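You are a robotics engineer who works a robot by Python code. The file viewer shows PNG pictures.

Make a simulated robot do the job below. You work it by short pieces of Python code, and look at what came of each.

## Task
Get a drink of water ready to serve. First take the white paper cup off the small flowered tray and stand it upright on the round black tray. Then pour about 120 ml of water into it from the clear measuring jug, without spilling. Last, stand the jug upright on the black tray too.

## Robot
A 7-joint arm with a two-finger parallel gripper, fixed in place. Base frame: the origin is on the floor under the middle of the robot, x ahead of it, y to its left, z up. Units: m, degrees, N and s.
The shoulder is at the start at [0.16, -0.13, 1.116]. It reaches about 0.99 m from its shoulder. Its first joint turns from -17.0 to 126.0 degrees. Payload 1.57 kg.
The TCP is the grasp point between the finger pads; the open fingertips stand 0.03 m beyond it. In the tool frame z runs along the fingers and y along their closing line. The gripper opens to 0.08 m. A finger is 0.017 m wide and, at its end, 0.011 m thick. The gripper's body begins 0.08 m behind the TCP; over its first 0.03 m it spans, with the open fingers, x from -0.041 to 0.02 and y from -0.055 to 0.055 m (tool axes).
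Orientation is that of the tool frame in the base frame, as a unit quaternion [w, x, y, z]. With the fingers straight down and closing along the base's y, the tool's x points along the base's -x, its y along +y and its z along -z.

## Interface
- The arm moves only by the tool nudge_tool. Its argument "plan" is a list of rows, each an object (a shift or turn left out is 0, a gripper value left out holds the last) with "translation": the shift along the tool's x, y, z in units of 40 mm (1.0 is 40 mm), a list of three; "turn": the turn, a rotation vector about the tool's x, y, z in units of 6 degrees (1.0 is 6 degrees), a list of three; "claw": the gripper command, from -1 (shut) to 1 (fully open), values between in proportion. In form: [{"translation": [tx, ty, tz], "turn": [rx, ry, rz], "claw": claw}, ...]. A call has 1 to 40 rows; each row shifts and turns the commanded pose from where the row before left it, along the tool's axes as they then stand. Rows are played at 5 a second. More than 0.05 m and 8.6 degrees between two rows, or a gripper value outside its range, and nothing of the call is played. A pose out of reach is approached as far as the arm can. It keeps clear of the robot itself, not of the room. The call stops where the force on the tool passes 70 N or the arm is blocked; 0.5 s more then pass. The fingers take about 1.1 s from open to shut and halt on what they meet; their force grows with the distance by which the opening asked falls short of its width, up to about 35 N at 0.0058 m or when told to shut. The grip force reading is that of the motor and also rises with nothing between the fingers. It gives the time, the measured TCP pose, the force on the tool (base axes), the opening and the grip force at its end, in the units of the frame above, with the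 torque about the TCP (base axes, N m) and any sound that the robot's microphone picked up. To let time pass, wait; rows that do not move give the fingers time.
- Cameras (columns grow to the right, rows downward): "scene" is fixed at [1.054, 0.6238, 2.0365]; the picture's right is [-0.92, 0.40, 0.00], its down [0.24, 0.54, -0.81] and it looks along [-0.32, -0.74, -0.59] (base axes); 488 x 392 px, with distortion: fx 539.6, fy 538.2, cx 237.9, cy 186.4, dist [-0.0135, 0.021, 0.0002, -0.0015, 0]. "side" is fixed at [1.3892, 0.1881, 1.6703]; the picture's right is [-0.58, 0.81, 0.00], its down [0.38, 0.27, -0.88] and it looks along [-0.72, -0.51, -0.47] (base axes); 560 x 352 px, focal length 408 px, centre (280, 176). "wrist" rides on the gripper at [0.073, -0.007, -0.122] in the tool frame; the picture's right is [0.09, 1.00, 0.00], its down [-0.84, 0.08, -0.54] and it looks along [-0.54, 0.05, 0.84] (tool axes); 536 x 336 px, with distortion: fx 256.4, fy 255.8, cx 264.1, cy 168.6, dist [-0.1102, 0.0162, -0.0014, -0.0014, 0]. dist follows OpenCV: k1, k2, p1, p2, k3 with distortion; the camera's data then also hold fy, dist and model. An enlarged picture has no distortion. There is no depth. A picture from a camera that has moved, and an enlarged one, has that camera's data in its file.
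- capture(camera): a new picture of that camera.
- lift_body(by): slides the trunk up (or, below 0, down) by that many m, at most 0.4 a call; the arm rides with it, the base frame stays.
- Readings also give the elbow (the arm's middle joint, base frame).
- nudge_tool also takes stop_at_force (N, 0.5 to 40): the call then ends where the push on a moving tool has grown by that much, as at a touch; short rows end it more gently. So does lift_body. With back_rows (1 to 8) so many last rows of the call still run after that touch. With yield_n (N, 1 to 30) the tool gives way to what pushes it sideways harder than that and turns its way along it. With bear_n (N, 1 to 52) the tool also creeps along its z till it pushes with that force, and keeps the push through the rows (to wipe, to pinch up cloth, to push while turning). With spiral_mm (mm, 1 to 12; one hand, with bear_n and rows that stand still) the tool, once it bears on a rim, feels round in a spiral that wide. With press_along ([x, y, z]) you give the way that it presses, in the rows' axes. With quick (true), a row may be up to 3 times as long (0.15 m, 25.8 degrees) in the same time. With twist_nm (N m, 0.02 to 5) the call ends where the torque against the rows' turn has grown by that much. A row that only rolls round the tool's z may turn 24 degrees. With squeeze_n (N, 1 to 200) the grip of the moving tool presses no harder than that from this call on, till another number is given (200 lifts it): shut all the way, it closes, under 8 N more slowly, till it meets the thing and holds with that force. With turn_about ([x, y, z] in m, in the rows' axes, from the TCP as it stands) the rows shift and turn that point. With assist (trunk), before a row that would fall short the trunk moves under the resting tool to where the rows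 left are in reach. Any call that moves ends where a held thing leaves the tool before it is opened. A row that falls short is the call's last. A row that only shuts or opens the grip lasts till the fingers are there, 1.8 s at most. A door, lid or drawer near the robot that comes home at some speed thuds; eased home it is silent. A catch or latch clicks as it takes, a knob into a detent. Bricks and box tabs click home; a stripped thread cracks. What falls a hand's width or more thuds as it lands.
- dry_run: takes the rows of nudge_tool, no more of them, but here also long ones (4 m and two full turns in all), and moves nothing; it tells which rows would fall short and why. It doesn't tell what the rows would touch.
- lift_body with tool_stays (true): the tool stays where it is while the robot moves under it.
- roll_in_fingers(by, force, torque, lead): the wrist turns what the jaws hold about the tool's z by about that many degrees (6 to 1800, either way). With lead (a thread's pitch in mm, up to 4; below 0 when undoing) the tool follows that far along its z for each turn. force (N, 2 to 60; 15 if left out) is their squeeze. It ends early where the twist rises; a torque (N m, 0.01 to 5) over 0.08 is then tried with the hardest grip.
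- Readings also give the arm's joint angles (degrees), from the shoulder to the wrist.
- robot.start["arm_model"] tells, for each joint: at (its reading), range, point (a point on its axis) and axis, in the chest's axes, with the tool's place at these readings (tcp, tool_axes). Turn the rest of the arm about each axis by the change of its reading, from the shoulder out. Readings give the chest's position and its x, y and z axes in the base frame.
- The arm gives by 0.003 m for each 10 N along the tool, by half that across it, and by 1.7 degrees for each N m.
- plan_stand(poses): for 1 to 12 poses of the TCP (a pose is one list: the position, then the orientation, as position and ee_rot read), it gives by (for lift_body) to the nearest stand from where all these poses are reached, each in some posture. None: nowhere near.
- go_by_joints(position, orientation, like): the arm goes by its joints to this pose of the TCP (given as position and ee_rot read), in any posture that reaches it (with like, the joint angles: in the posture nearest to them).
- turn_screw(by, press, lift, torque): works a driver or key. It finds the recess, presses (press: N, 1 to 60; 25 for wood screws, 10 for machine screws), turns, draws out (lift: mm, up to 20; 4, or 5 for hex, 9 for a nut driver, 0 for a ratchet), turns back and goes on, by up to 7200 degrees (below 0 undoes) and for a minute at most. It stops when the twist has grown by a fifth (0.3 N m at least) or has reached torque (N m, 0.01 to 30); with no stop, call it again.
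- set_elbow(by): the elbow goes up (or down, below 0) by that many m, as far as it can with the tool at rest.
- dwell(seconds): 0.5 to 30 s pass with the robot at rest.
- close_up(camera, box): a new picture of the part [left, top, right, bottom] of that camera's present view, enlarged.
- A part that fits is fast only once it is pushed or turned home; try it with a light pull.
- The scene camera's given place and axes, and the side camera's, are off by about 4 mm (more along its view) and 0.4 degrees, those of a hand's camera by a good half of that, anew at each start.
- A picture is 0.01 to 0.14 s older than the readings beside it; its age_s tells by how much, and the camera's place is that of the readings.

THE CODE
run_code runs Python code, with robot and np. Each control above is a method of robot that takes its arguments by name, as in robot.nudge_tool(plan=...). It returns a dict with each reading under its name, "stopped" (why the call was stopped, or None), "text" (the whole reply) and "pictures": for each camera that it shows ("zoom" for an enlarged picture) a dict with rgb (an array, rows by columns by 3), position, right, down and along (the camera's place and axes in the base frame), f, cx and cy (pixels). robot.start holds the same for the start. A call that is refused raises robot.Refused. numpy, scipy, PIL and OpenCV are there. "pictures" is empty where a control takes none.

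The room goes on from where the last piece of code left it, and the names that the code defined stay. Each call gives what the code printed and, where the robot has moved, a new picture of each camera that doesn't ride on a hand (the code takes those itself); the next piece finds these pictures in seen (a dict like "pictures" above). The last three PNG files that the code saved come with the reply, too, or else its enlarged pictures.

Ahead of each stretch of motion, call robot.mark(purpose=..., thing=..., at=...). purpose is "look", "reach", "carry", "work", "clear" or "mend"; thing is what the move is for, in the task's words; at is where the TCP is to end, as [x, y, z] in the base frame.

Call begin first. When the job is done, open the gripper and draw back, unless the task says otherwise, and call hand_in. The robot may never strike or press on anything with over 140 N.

Request:
begin()

```text
The code runs in /workdir/runs/start0.
time: 0.0
position: [0.4337, -0.0215, 1.3955]
ee_rot: [0.0, 0.001, 1.0, 0.0]
force: [0.1, -0.5, -0.3]
wrist_torque: [-0.03, 0.01, 0.01]
grip_width: 0.08
grasp_force: 0.0
joint angles: [9.7, -14.2, 22.5, 92.3, 5.5, 100.8, 13.3]
elbow: [0.0992, -0.1059, 1.512]
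trunk travel left (down, up): [-0.691, 0.099]
chest position: [0.1603, 0.0007, 1.1165]
chest axes: [[1.0, -0.0004, -0.0003], [0.0004, 1.0, -0.0003], [0.0003, 0.0003, 1.0]]
at 0 s; pictures: scene, side
```

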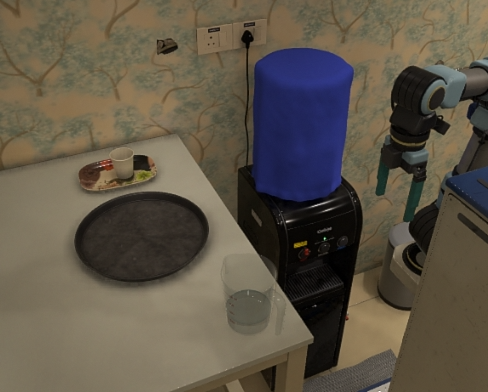

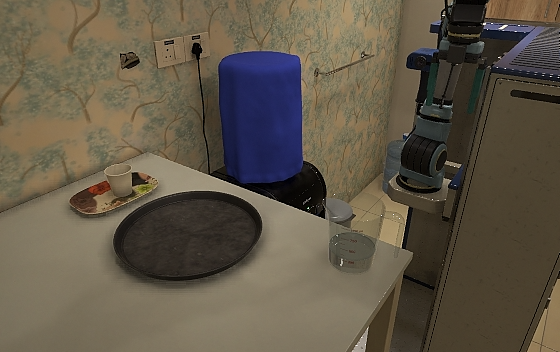

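```python
import json
s=robot.start
for k,v in s.items():
    if k!='pictures': print(k, v)
for k,v in s['pictures'].items():
    print(k,{a:b for a,b in v.items() if a!='rgb'})
from PIL import Image
def save(p,name): Image.fromarray(p['rgb']).save(name)
r=robot.close_up(camera='scene',box=[200,240,310,345]); z1=r['pictures']['zoom']; print(r['text']); print({a:b for a,b in z1.items() if a!='rgb'}, z1['rgb'].shape); save(z1,'a.png')
r=robot.close_up(camera='side',box=[310,180,420,285]); z2=r['pictures']['zoom']; save(z2,'b.png')
r=robot.capture(camera='wrist'); w0=r['pictures']['wrist']; save(w0,'c.png');print({a:b for a,b in w0.items() if a!='rgb'})
```

```text
stopped None
text time: 0.0
position: [0.4337, -0.0215, 1.3955]
ee_rot: [0.0, 0.001, 1.0, 0.0]
force: [0.1, -0.5, -0.3]
wrist_torque: [-0.03, 0.01, 0.01]
grip_width: 0.08
grasp_force: 0.0
joint angles: [9.7, -14.2, 22.5, 92.3, 5.5, 100.8, 13.3]
elbow: [0.0992, -0.1059, 1.512]
trunk travel left (down, up): [-0.691, 0.099]
chest position: [0.1603, 0.0007, 1.1165]
chest axes: [[1.0, -0.0004, -0.0003], [0.0004, 1.0, -0.0003], [0.0003, 0.0003, 1.0]]
time 0.0
position [0.4337, -0.0215, 1.3955]
ee_rot [0.0, 0.001, 1.0, 0.0]
force [0.1, -0.5, -0.3]
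wrist_torque [-0.03, 0.01, 0.01]
grip_width 0.08
grasp_force 0.0
joint angles [9.7, -14.2, 22.5, 92.3, 5.5, 100.8, 13.3]
elbow [0.0992, -0.1059, 1.512]
trunk travel left (down, up) [-0.691, 0.099]
chest position [0.1603, 0.0007, 1.1165]
chest axes [[1.0, -0.0004, -0.0003], [0.0004, 1.0, -0.0003], [0.0003, 0.0003, 1.0]]
arm_model {'at': [9.65, -14.22, 22.5, 92.31, 5.5, 100.81, 13.29], 'range': [[-15.0, 124.0], [-18.0, 155.0], [-147.0, 147.0], [2.0, 147.0], [-164.0, 164.0], [-115.0, 115.0], [-172.0, 172.0]], 'point': [[-0.0003, -0.1303, -0.0996], [-0.0003, -0.1303, 0.0004], [-0.0296, -0.1254, 0.1175], [-0.061, -0.105, 0.3997], [0.0404, -0.0773, 0.4594], [0.2726, -0.0226, 0.505], [0.2726, -0.0226, 0.435]], 'axis': [[0.0003, 0.0003, -1.0], [0.1676, 0.9858, 0.0003], [-0.2424, 0.0409, 0.9693], [-0.2108, 0.973, -0.0938], [0.956, 0.2252, 0.1879], [-0.2293, 0.9733, 0.0003], [0.0004, 0.0004, -1.0]], 'slides': [False, False, False, False, False, False, False], 'tcp': [0.2727, -0.0225, 0.28], 'tool_axes': [[-1.0, 0.0005, -0.0004], [0.0005, 1.0, 0.0004], [0.0004, 0.0004, -1.0]]}
scene {'position': array([1.054 , 0.6238, 2.0365]), 'right': array([-0.9166,  0.3997,  0.    ]), 'down': array([ 0.2357,  0.5405, -0.8077]), 'along': array([-0.3229, -0.7403, -0.5896]), 'f': 539.6, 'cx': 237.9, 'cy': 186.4, 'fy': 538.2, 'dist': array([-0.0135,  0.021 ,  0.0002, -0.0015,  0.    ]), 'model': 'radial', 'age_s': 0.045}
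wrist {'position': array([ 0.3604, -0.0286,  1.5163]), 'right': array([-9.060e-02,  9.959e-01, -2.000e-04]), 'down': array([0.8375, 0.0763, 0.5412]), 'along': array([ 0.5389,  0.0488, -0.841 ]), 'f': 256.4, 'cx': 264.1, 'cy': 168.6, 'fy': 255.8, 'dist': array([-0.1102,  0.0162, -0.0014, -0.0014,  0.    ]), 'model': 'radial', 'age_s': 0.025}
side {'position': array([1.3892, 0.1881, 1.6703]), 'right': array([-0.582 ,  0.8132,  0.    ]), 'down': array([ 0.3841,  0.2749, -0.8814]), 'along': array([-0.7167, -0.513 , -0.4724]), 'f': 408.3, 'cx': 280.0, 'cy': 176.0, 'age_s': 0.044}
3.71 times; it has an f, cx and cy of its own
{'position': array([1.054 , 0.6238, 2.0365]), 'right': array([-0.9166,  0.3997,  0.    ]), 'down': array([ 0.2357,  0.5405, -0.8077]), 'along': array([-0.3229, -0.7403, -0.5896]), 'f': 2004.2, 'cx': 180.0, 'cy': -199.7, 'age_s': 0.045} (392, 488, 3)
{'position': array([ 0.3604, -0.0286,  1.5163]), 'right': array([-9.060e-02,  9.959e-01, -2.000e-04]), 'down': array([0.8375, 0.0763, 0.5412]), 'along': array([ 0.5389,  0.0488, -0.841 ]), 'f': 256.4, 'cx': 264.1, 'cy': 168.6, 'fy': 255.8, 'dist': array([-0.1102,  0.0162, -0.0014, -0.0014,  0.    ]), 'model': 'radial', 'age_s': 0.025}
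at 0 s; pictures: a.png, b.png, c.png
```

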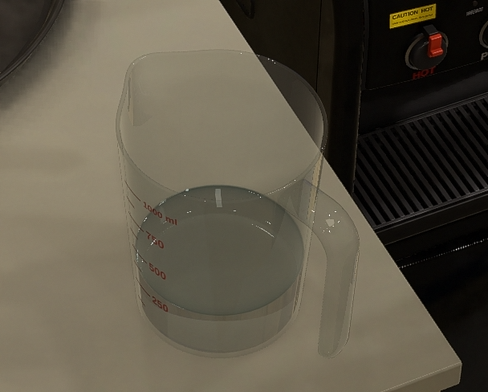

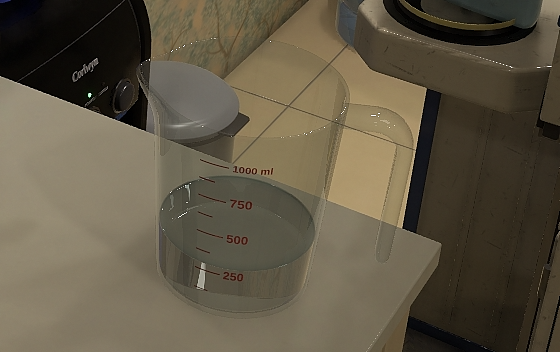

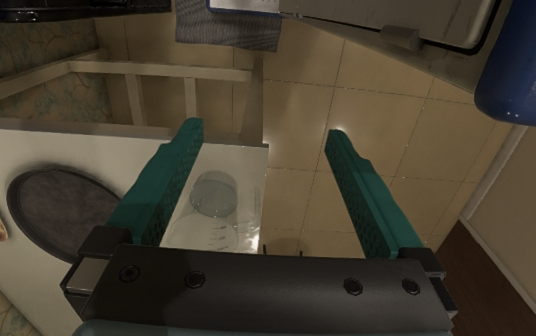

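```python
import cv2
def zoom(cam,box,name=None,scale=2):
    z=robot.close_up(camera=cam,box=box)['pictures']['zoom']
    if name:
        im=Image.fromarray(z['rgb']); im=im.resize((im.width*scale,im.height*scale),Image.LANCZOS); im.save(name)
    return z
zc1=zoom('scene',[75,130,165,200],'a.png')
zc2=zoom('side',[65,155,165,225],'b.png')
zw=zoom('wrist',[150,130,300,260],'c.png')
for z in (zc1,zc2,zw): print({a:b for a,b in z.items() if a!='rgb'}, z['rgb'].shape)
```

```text
{'position': array([1.054 , 0.6238, 2.0365]), 'right': array([-0.9166,  0.3997,  0.    ]), 'down': array([ 0.2357,  0.5405, -0.8077]), 'along': array([-0.3229, -0.7403, -0.5896]), 'f': 2925.4, 'cx': 883.0, 'cy': 312.0, 'age_s': 0.045} (392, 488, 3)
{'position': array([1.3892, 0.1881, 1.6703]), 'right': array([-0.582 ,  0.8132,  0.    ]), 'down': array([ 0.3841,  0.2749, -0.8814]), 'along': array([-0.7167, -0.513 , -0.4724]), 'f': 2053.0, 'cx': 1109.7, 'cy': 105.6, 'age_s': 0.044} (352, 560, 3)
{'position': array([ 0.3604, -0.0286,  1.5163]), 'right': array([-9.060e-02,  9.959e-01, -2.000e-04]), 'down': array([0.8375, 0.0763, 0.5412]), 'along': array([ 0.5389,  0.0488, -0.841 ]), 'f': 631.7, 'cx': 368.4, 'cy': 97.1, 'age_s': 0.025} (332, 536, 3)
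at 0 s; pictures: a.png, b.png, c.png
```

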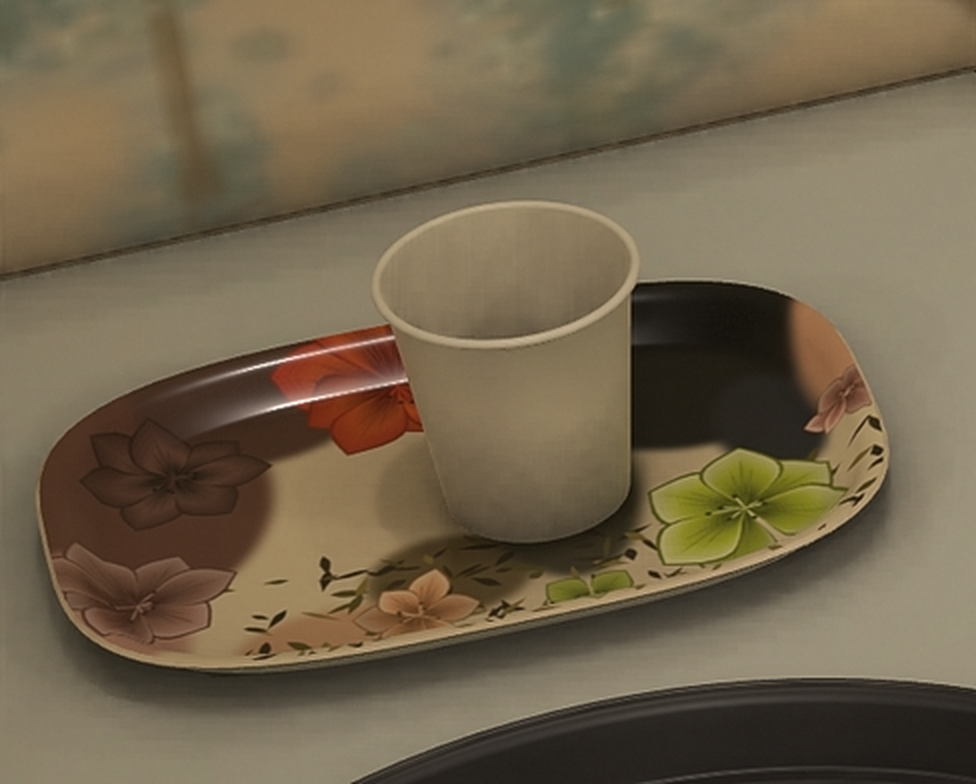

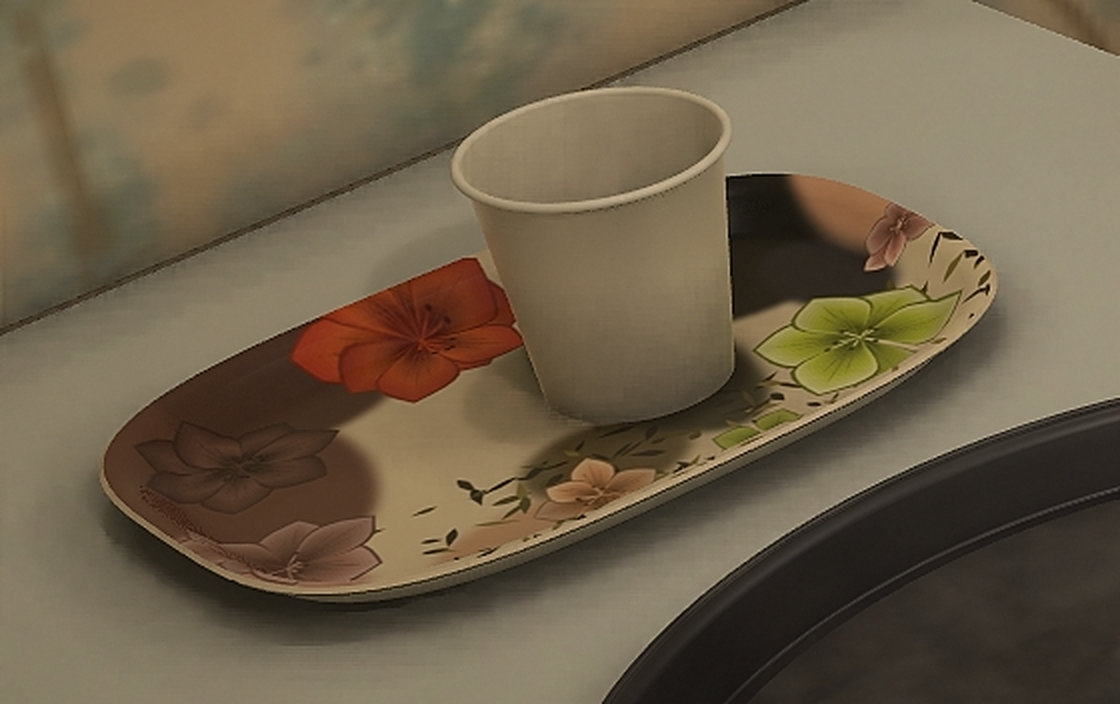

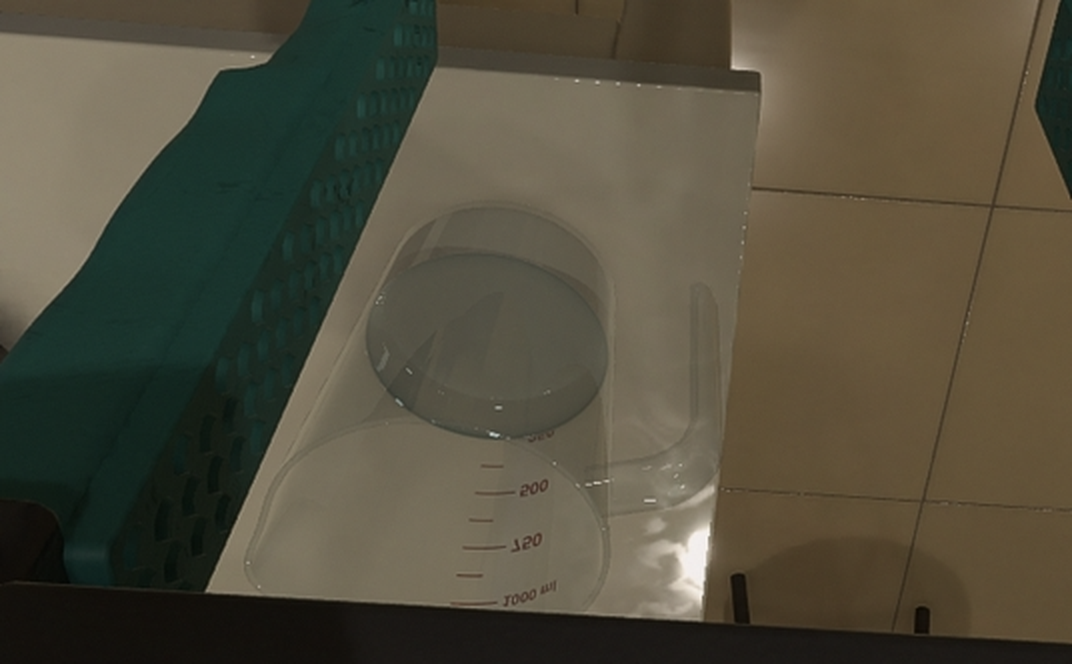

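```python
def ray(p,u,v):
    if 'dist' in p:
        K=np.array([[p['f'],0,p['cx']],[0,p['fy'],p['cy']],[0,0,1]])
        x,y=cv2.undistortPoints(np.array([[[u,v]]],float),K,np.array(p['dist']))[0,0]
    else:
        x=(u-p['cx'])/p['f']; y=(v-p['cy'])/p['f']
    d=x*p['right']+y*p['down']+p['along']; return np.array(p['position']),d/np.linalg.norm(d)
def proj(p,X):
    X=np.atleast_2d(X)-p['position']
    x=X@p['right']/(X@p['along']); y=X@p['down']/(X@p['along'])
    if 'dist' in p:
        k1,k2,p1,p2,k3=p['dist']; r2=x*x+y*y; k=1+k1*r2+k2*r2**2+k3*r2**3
        x,y=x*k+2*p1*x*y+p2*(r2+2*x*x), y*k+p1*(r2+2*y*y)+2*p2*x*y
    return np.c_[p['f']*x+p['cx'],p.get('fy',p['f'])*y+p['cy']]
def tri(*obs):
    A=np.zeros((3,3));b=np.zeros(3);rs=[]
    for p,u,v in obs:
        o,d=ray(p,u,v);M=np.eye(3)-np.outer(d,d);A+=M;b+=M@o;rs.append((o,M))
    X=np.linalg.solve(A,b); return X,[round(float(np.linalg.norm(M@(X-o))),4) for o,M in rs]
def onz(p,u,v,z):
    o,d=ray(p,u,v); return o+d*(z-o[2])/d[2]
np.set_printoptions(precision=4,suppress=True)
print('green flower',tri((zc1,745/2,509/2),(zc2,861/2,339/2)))
print('brown flower',tri((zc1,172/2,482/2),(zc2,238/2,468/2)))
print('pink flower',tri((zc1,141/2,607/2),(zc2,292/2,568/2)))
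print('leaf',tri((zc1,326/2,578/2),(zc2,476/2,496/2)))
print('cup rim',tri((zc1,506/2,274/2),(zc2,591/2,150/2)))
print('table corner',tri((z1,461,361),(z2,441,244),(zw,761/2,93/2)), tri((z1,461,361),(z2,441,244)))
print('far corner',tri((s['pictures']['scene'],176,134),(s['pictures']['side'],149,152)))
print('handle end',tri((z1,329,355),(z2,384,261),(zw,703/2,284/2)))
j1=zoom('scene',[215,248,295,340],'a.png',3)
j2=zoom('side',[320,185,412,280],'b.png',3)
jw=zoom('wrist',[160,160,275,255],'c.png',3)
```

```text
green flower (array([ 0.7733, -0.7457,  1.0729]), [0.0051, 0.0051])
brown flower (array([ 0.9204, -0.8267,  1.0725]), [0.0043, 0.0043])
pink flower (array([ 0.9406, -0.768 ,  1.0728]), [0.0045, 0.0045])
leaf (array([ 0.8902, -0.761 ,  1.0725]), [0.0048, 0.0048])
cup rim (array([ 0.8246, -0.7801,  1.146 ]), [0.0048, 0.0048])
table corner (array([ 0.5992, -0.0001,  1.0702]), [0.0064, 0.0044, 0.0031]) (array([ 0.6011, -0.0008,  1.0718]), [0.0052, 0.0052])
far corner (array([ 0.603 , -0.9407,  1.0763]), [0.0062, 0.0062])
handle end (array([ 0.6771, -0.0161,  1.0978]), [0.0067, 0.004, 0.0033])
at 0 s; pictures: a.png, b.png, c.png
```

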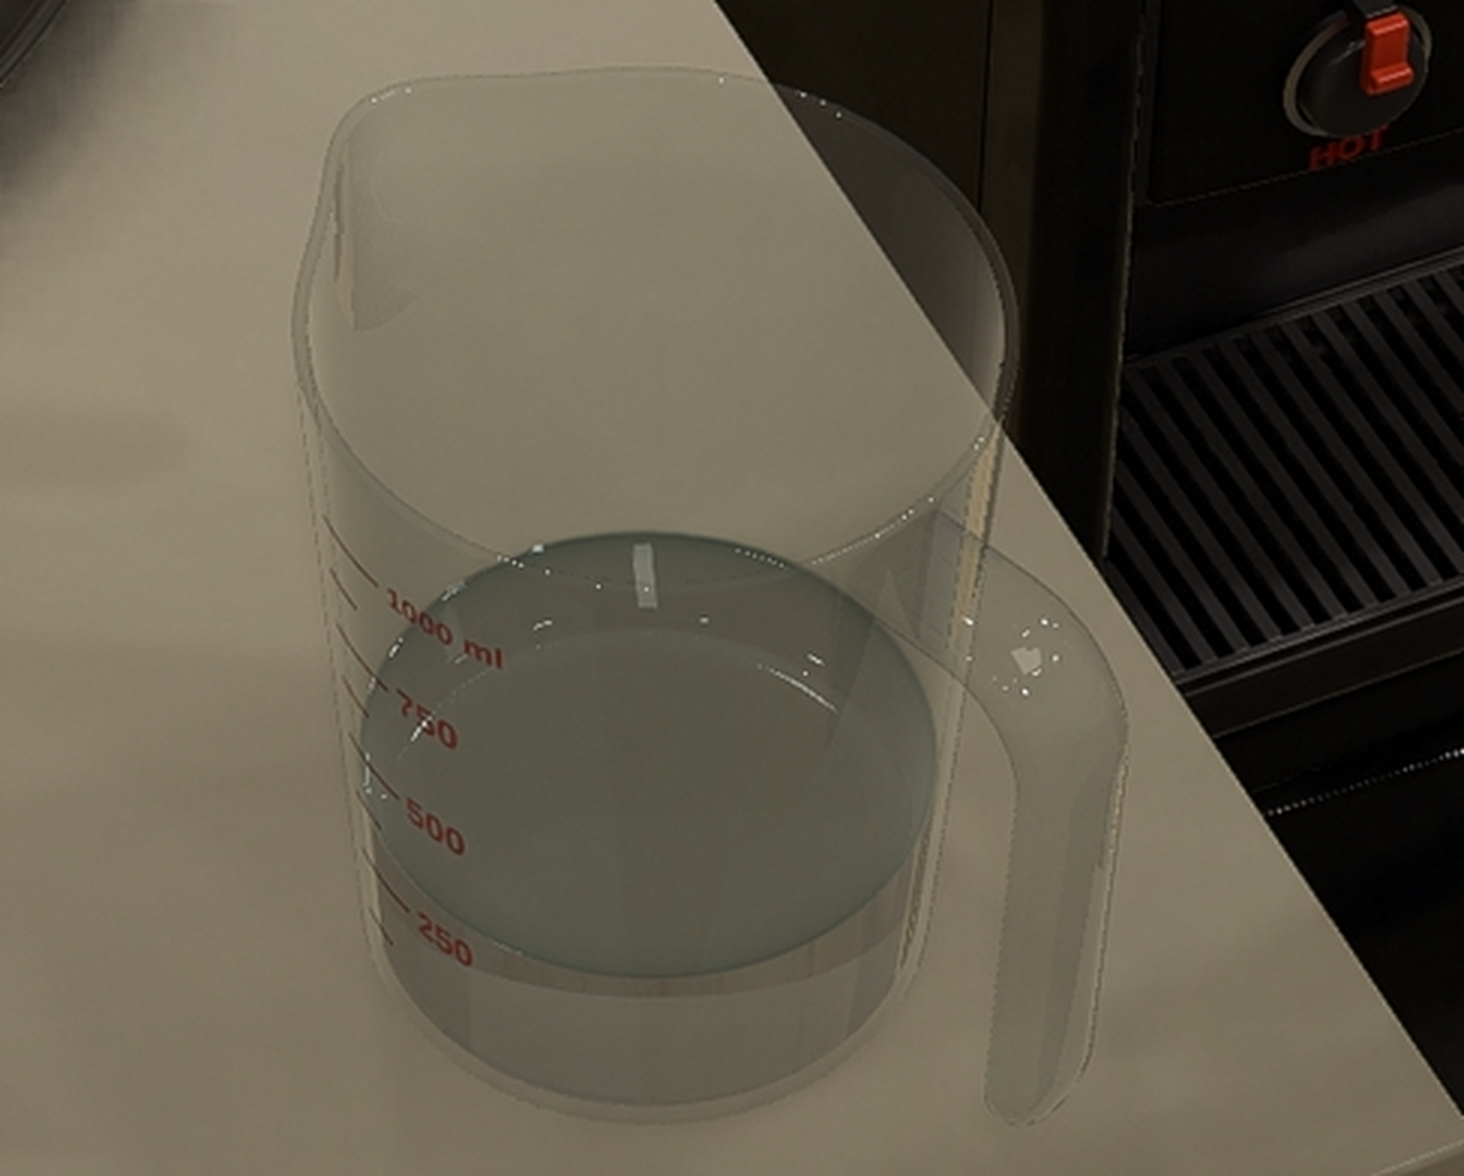

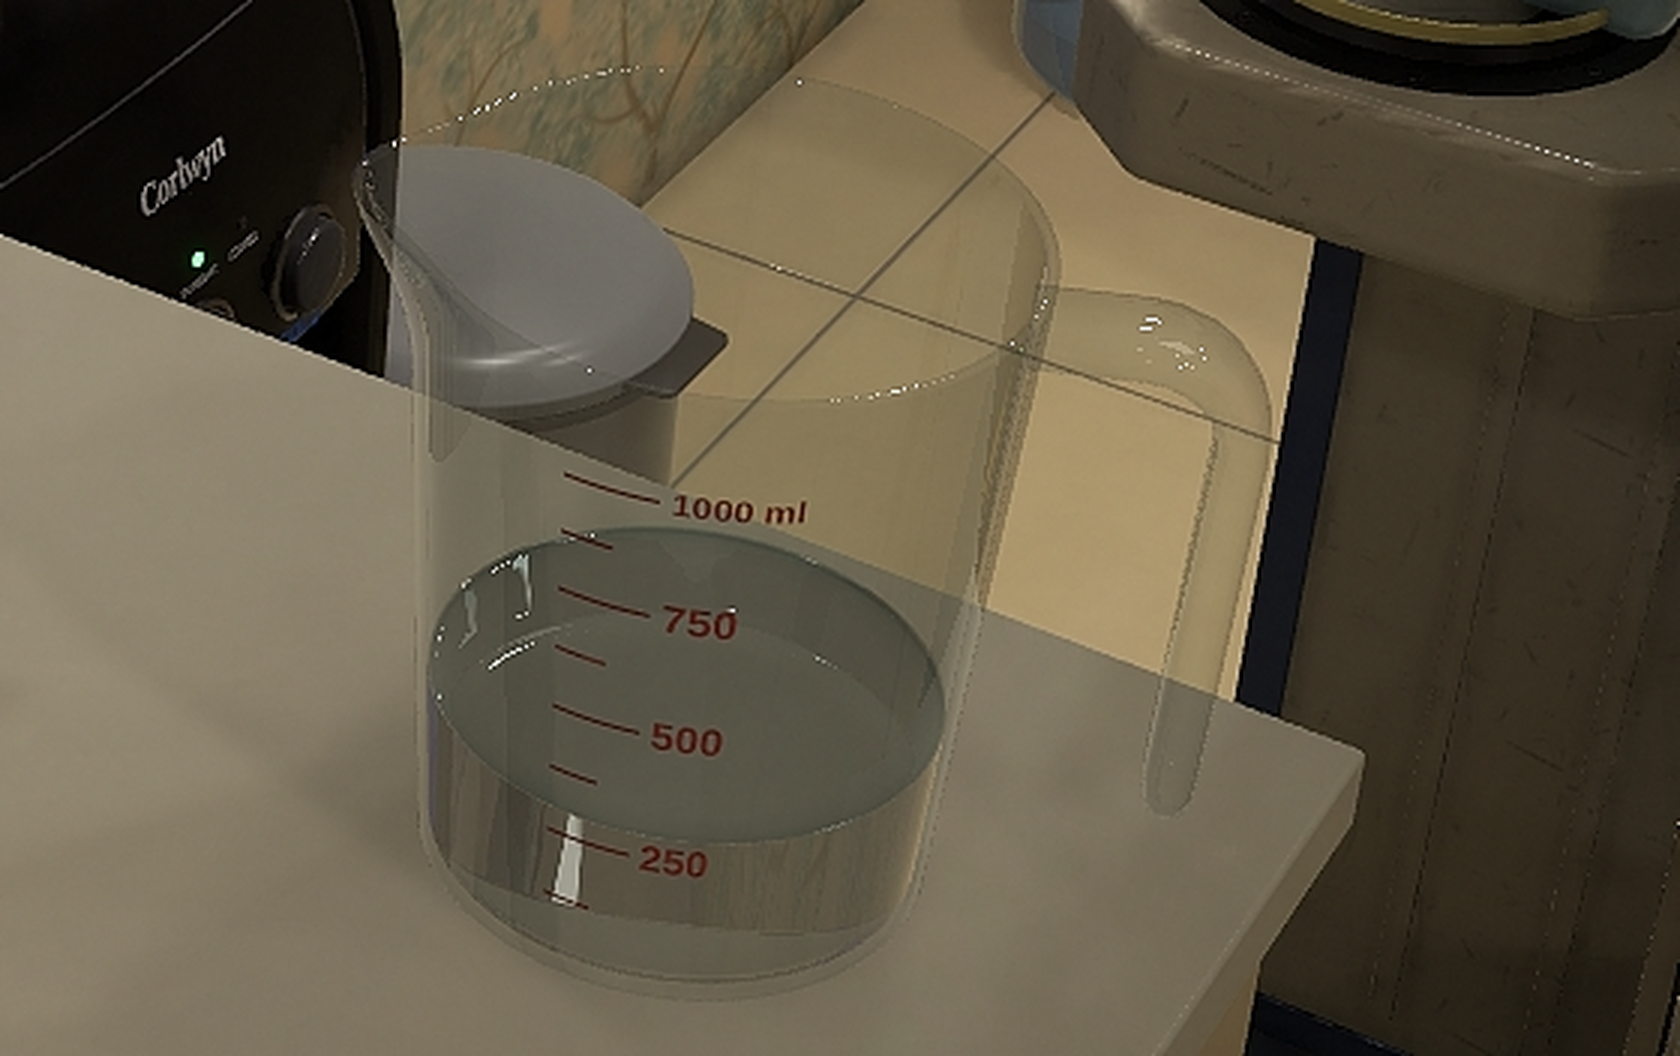

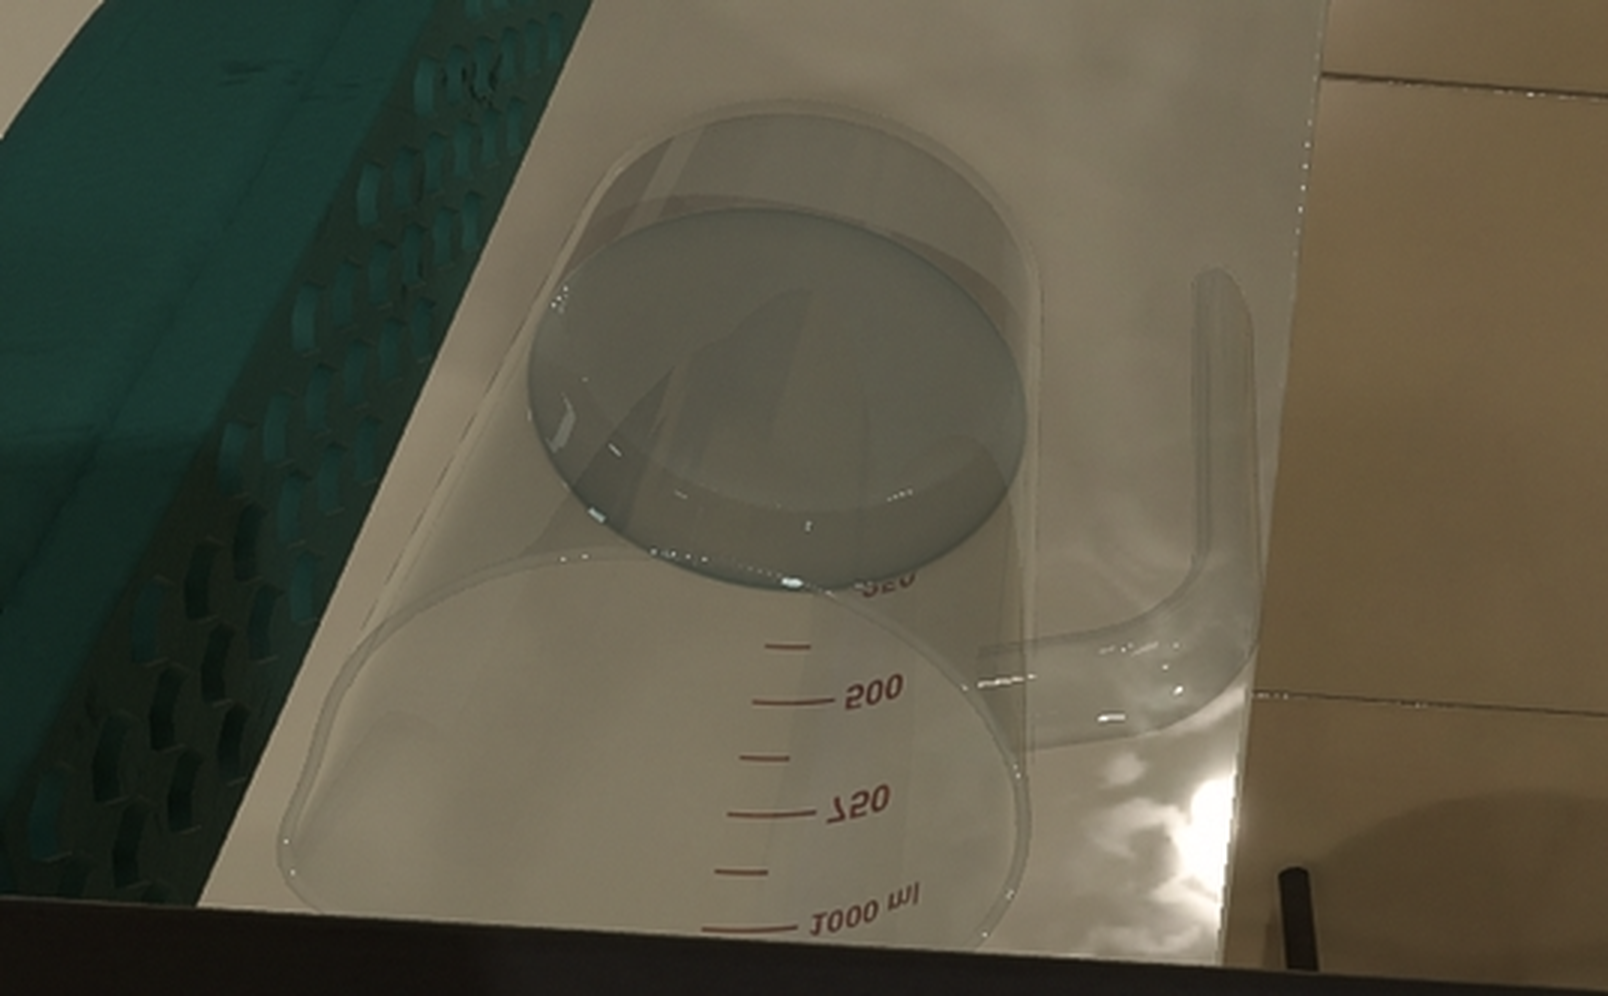

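```python
g1=zoom('scene',[360,150,440,230],'a.png',2)
g2=zoom('side',[410,50,500,120],'b.png',2)
gw=zoom('wrist',[150,90,380,200],'c.png',2)
for p in (g1,g2,gw):
    print(proj(p,[[0.4337,-0.0215-0.04,1.3655],[0.4337,-0.0215+0.04,1.3655]])*2)
```

```text
[[308.6717 477.2839]
 [549.438  701.9689]]
[[315.3398 550.6883]
 [674.9268 617.1805]]
[[253.5152 282.566 ]
 [806.3949 328.1298]]
at 0 s; pictures: a.png, b.png, c.png
```

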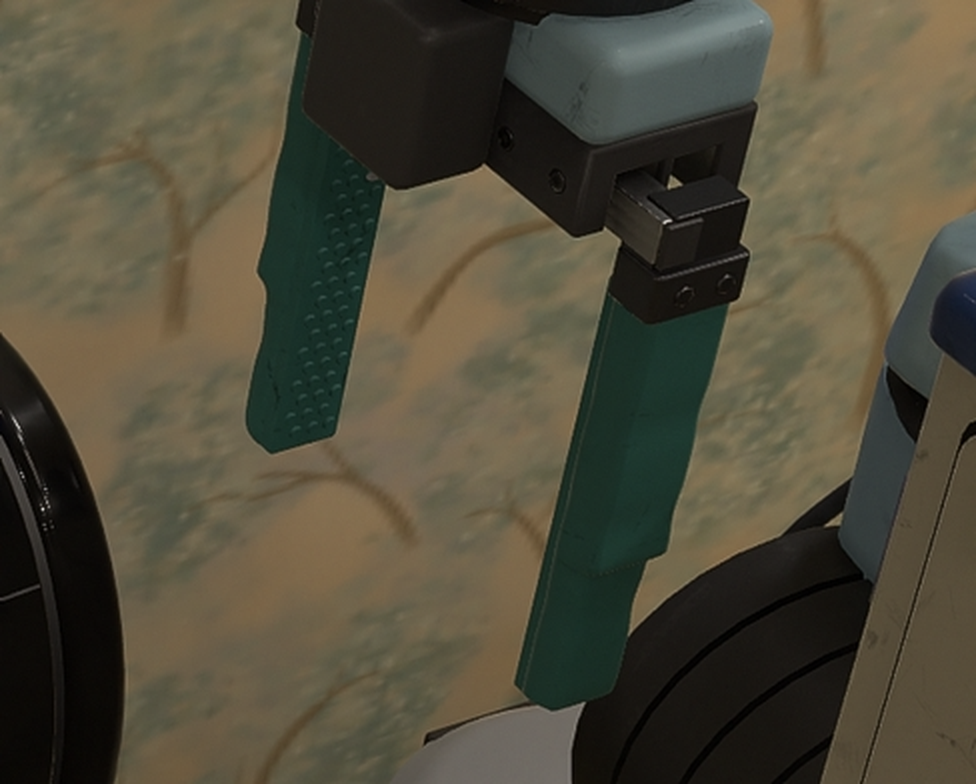

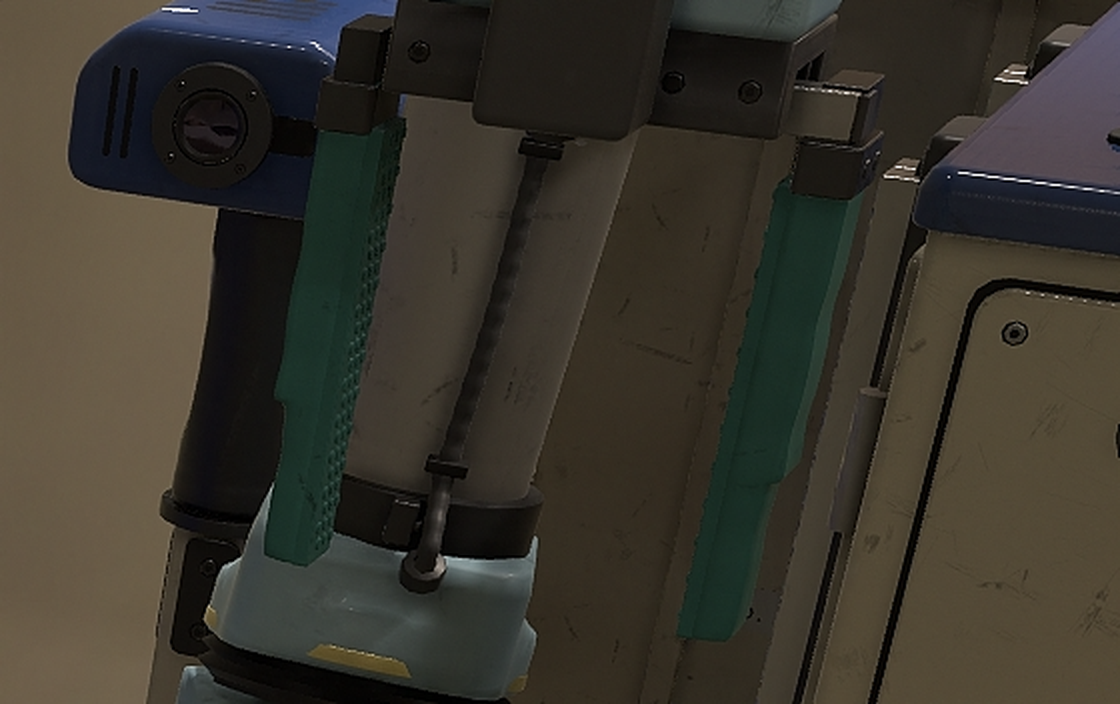

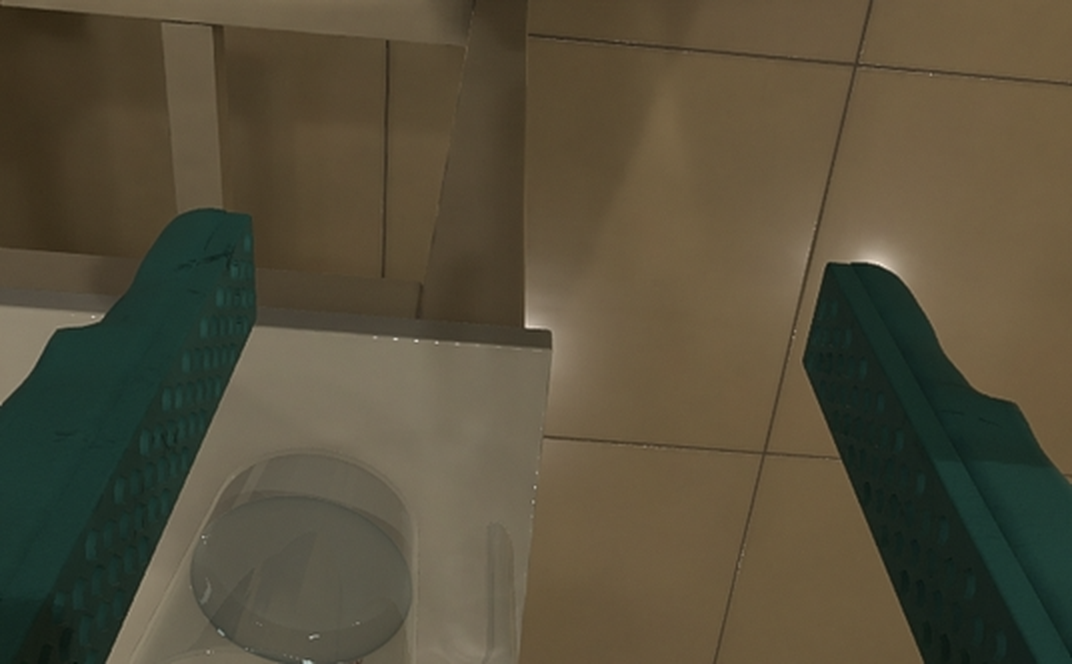

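```python
t1=zoom('scene',[65,175,220,295],'a.png',3)
t2=zoom('side',[105,180,270,290],'b.png',3)
tw=zoom('wrist',[0,150,150,280],'c.png',3)
```

```text
at 0 s; pictures: a.png, b.png, c.png
```

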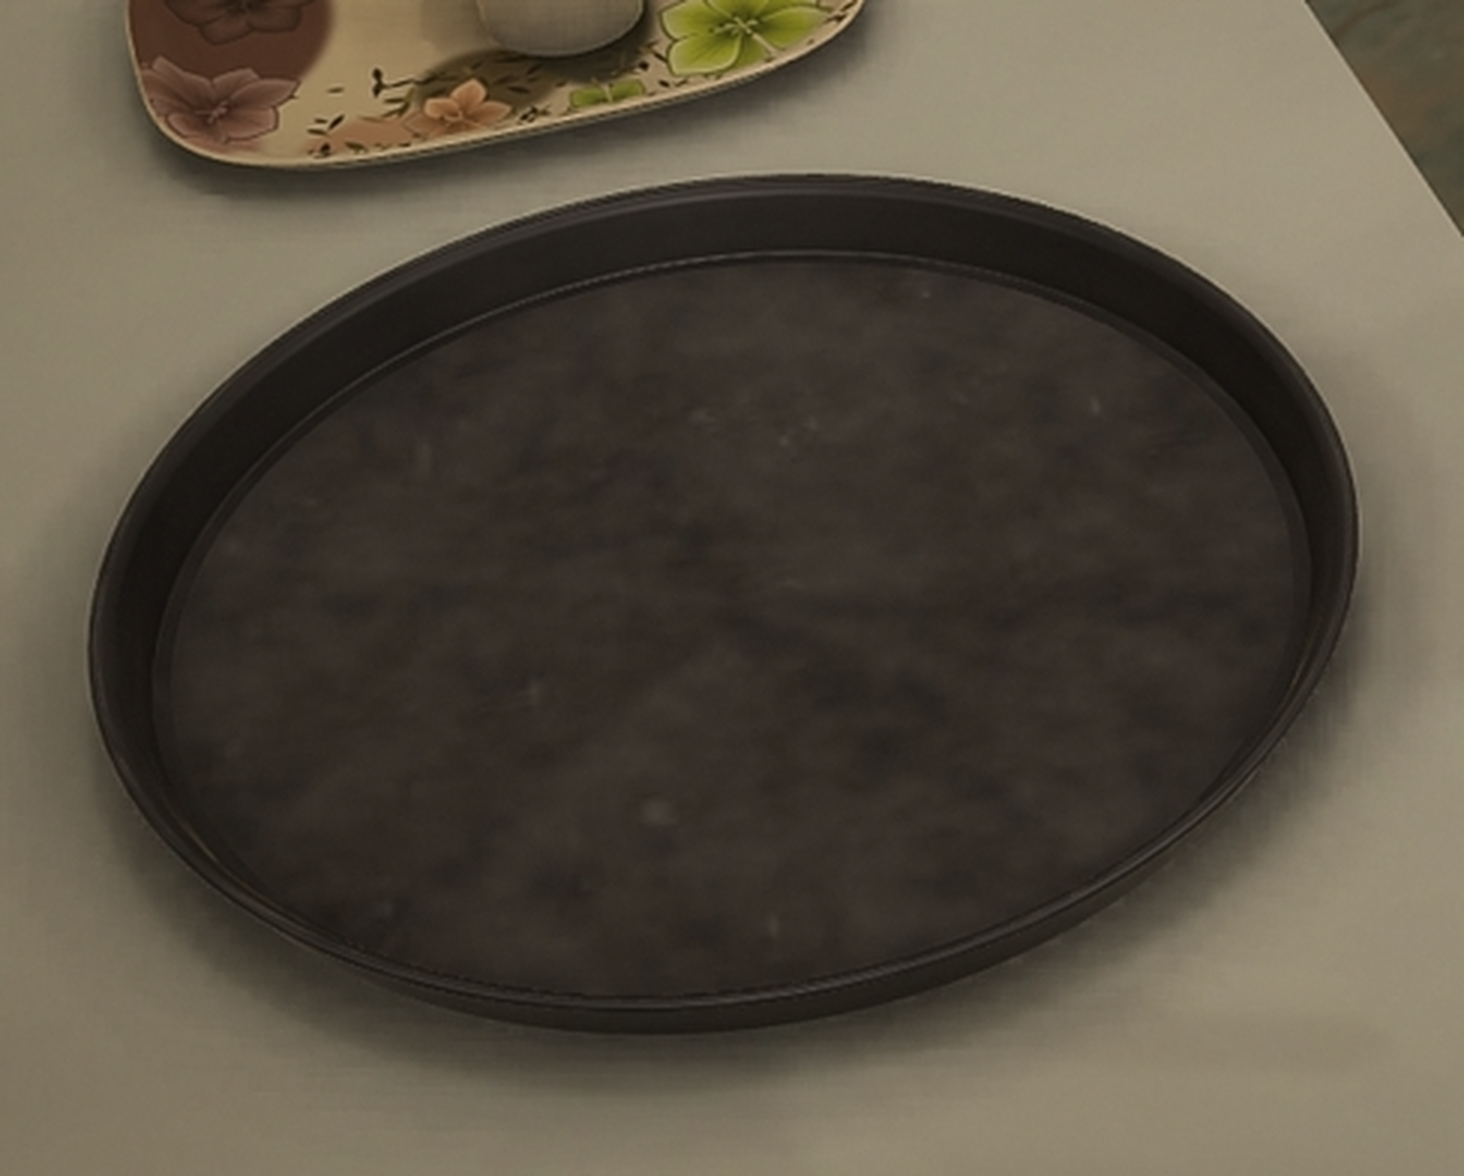

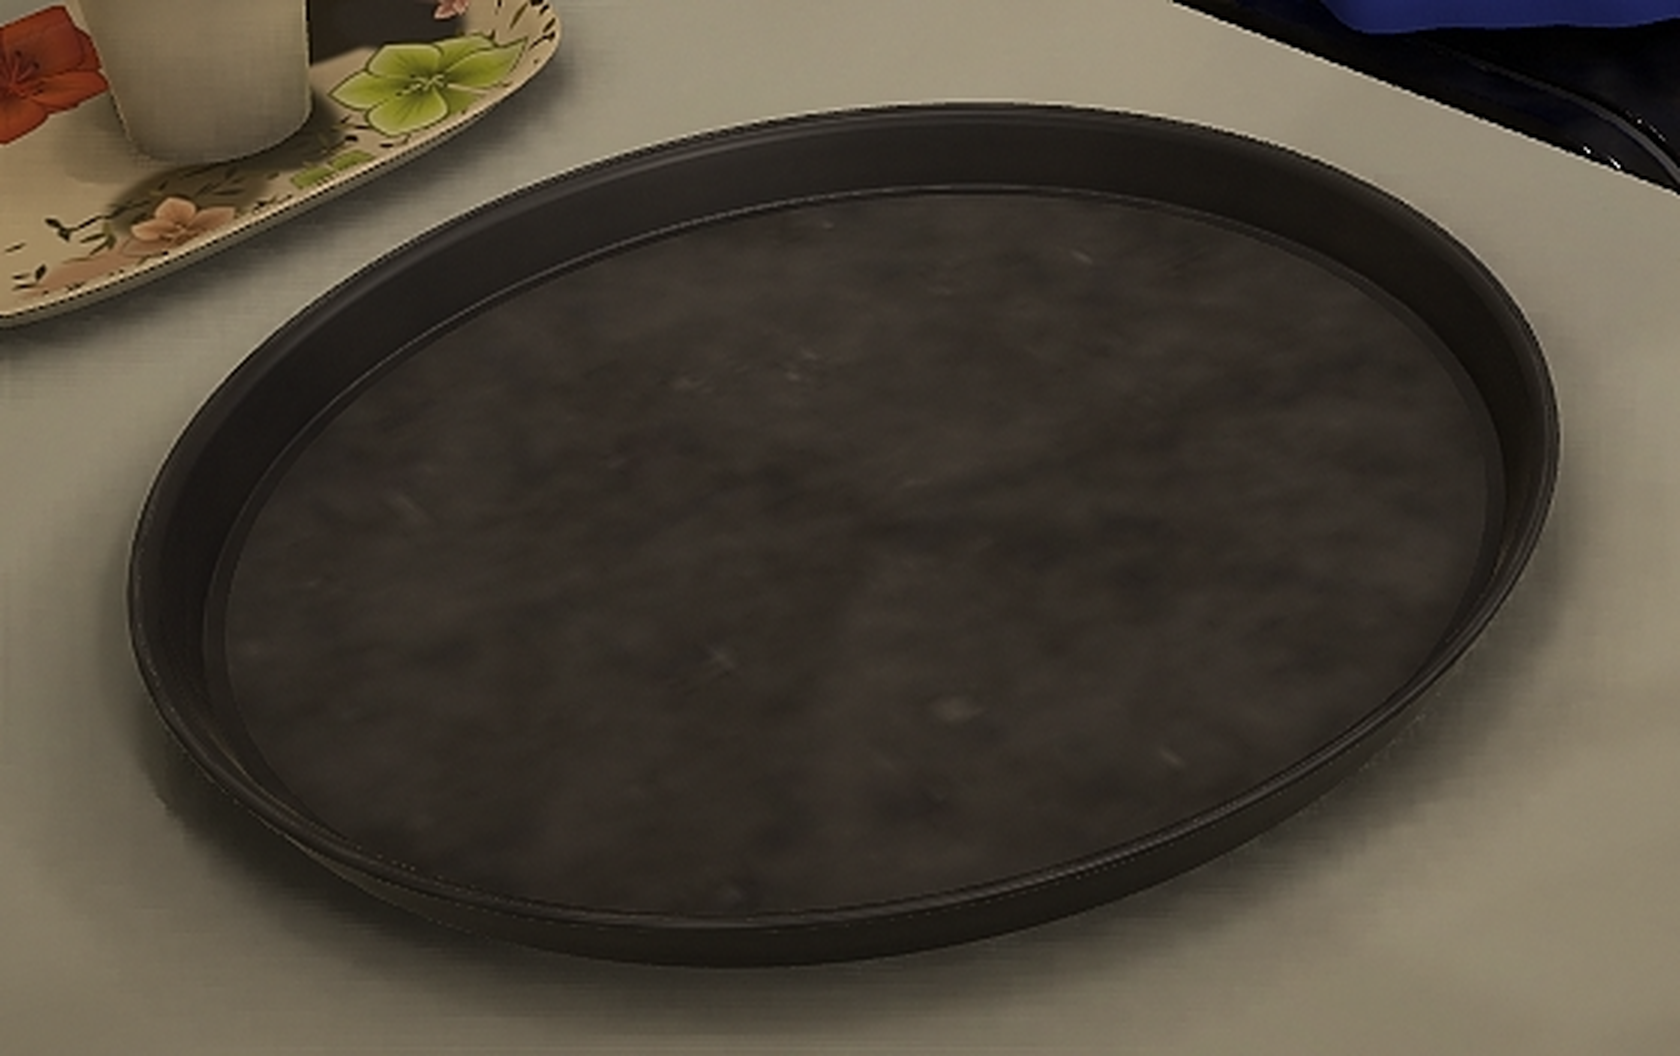

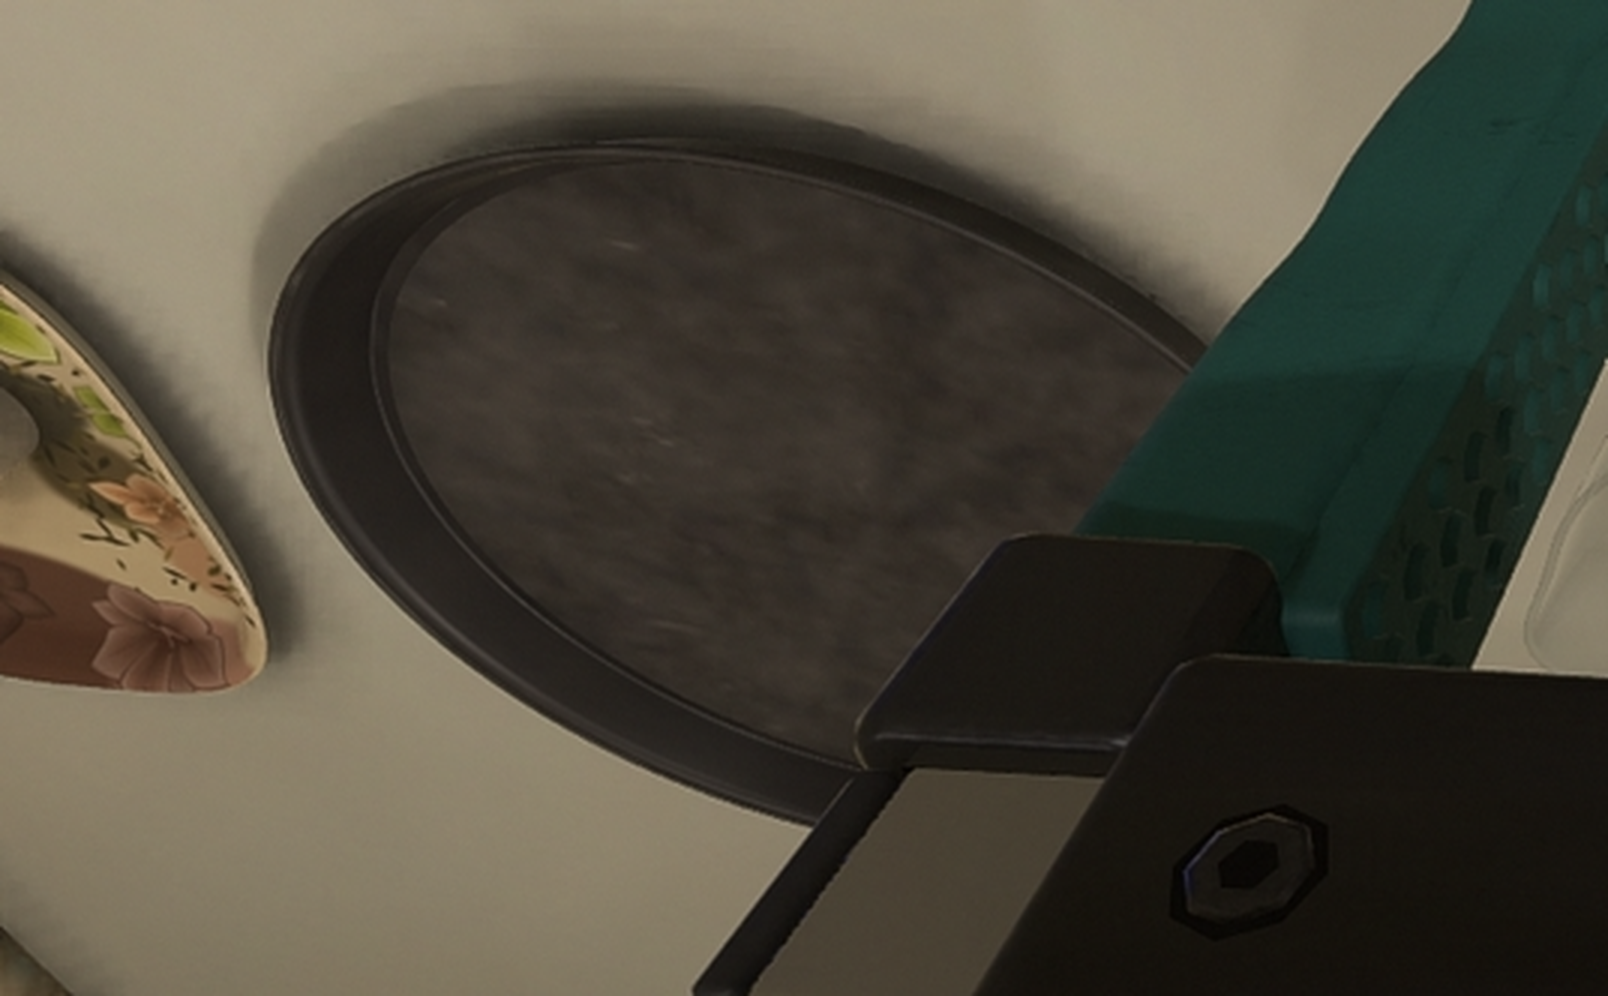

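```python
k1=zoom('scene',[150,10,290,145],'a.png',3)
k2=zoom('side',[110,25,240,165],'b.png',3)
```

```text
at 0 s; pictures: a.png, b.png
```

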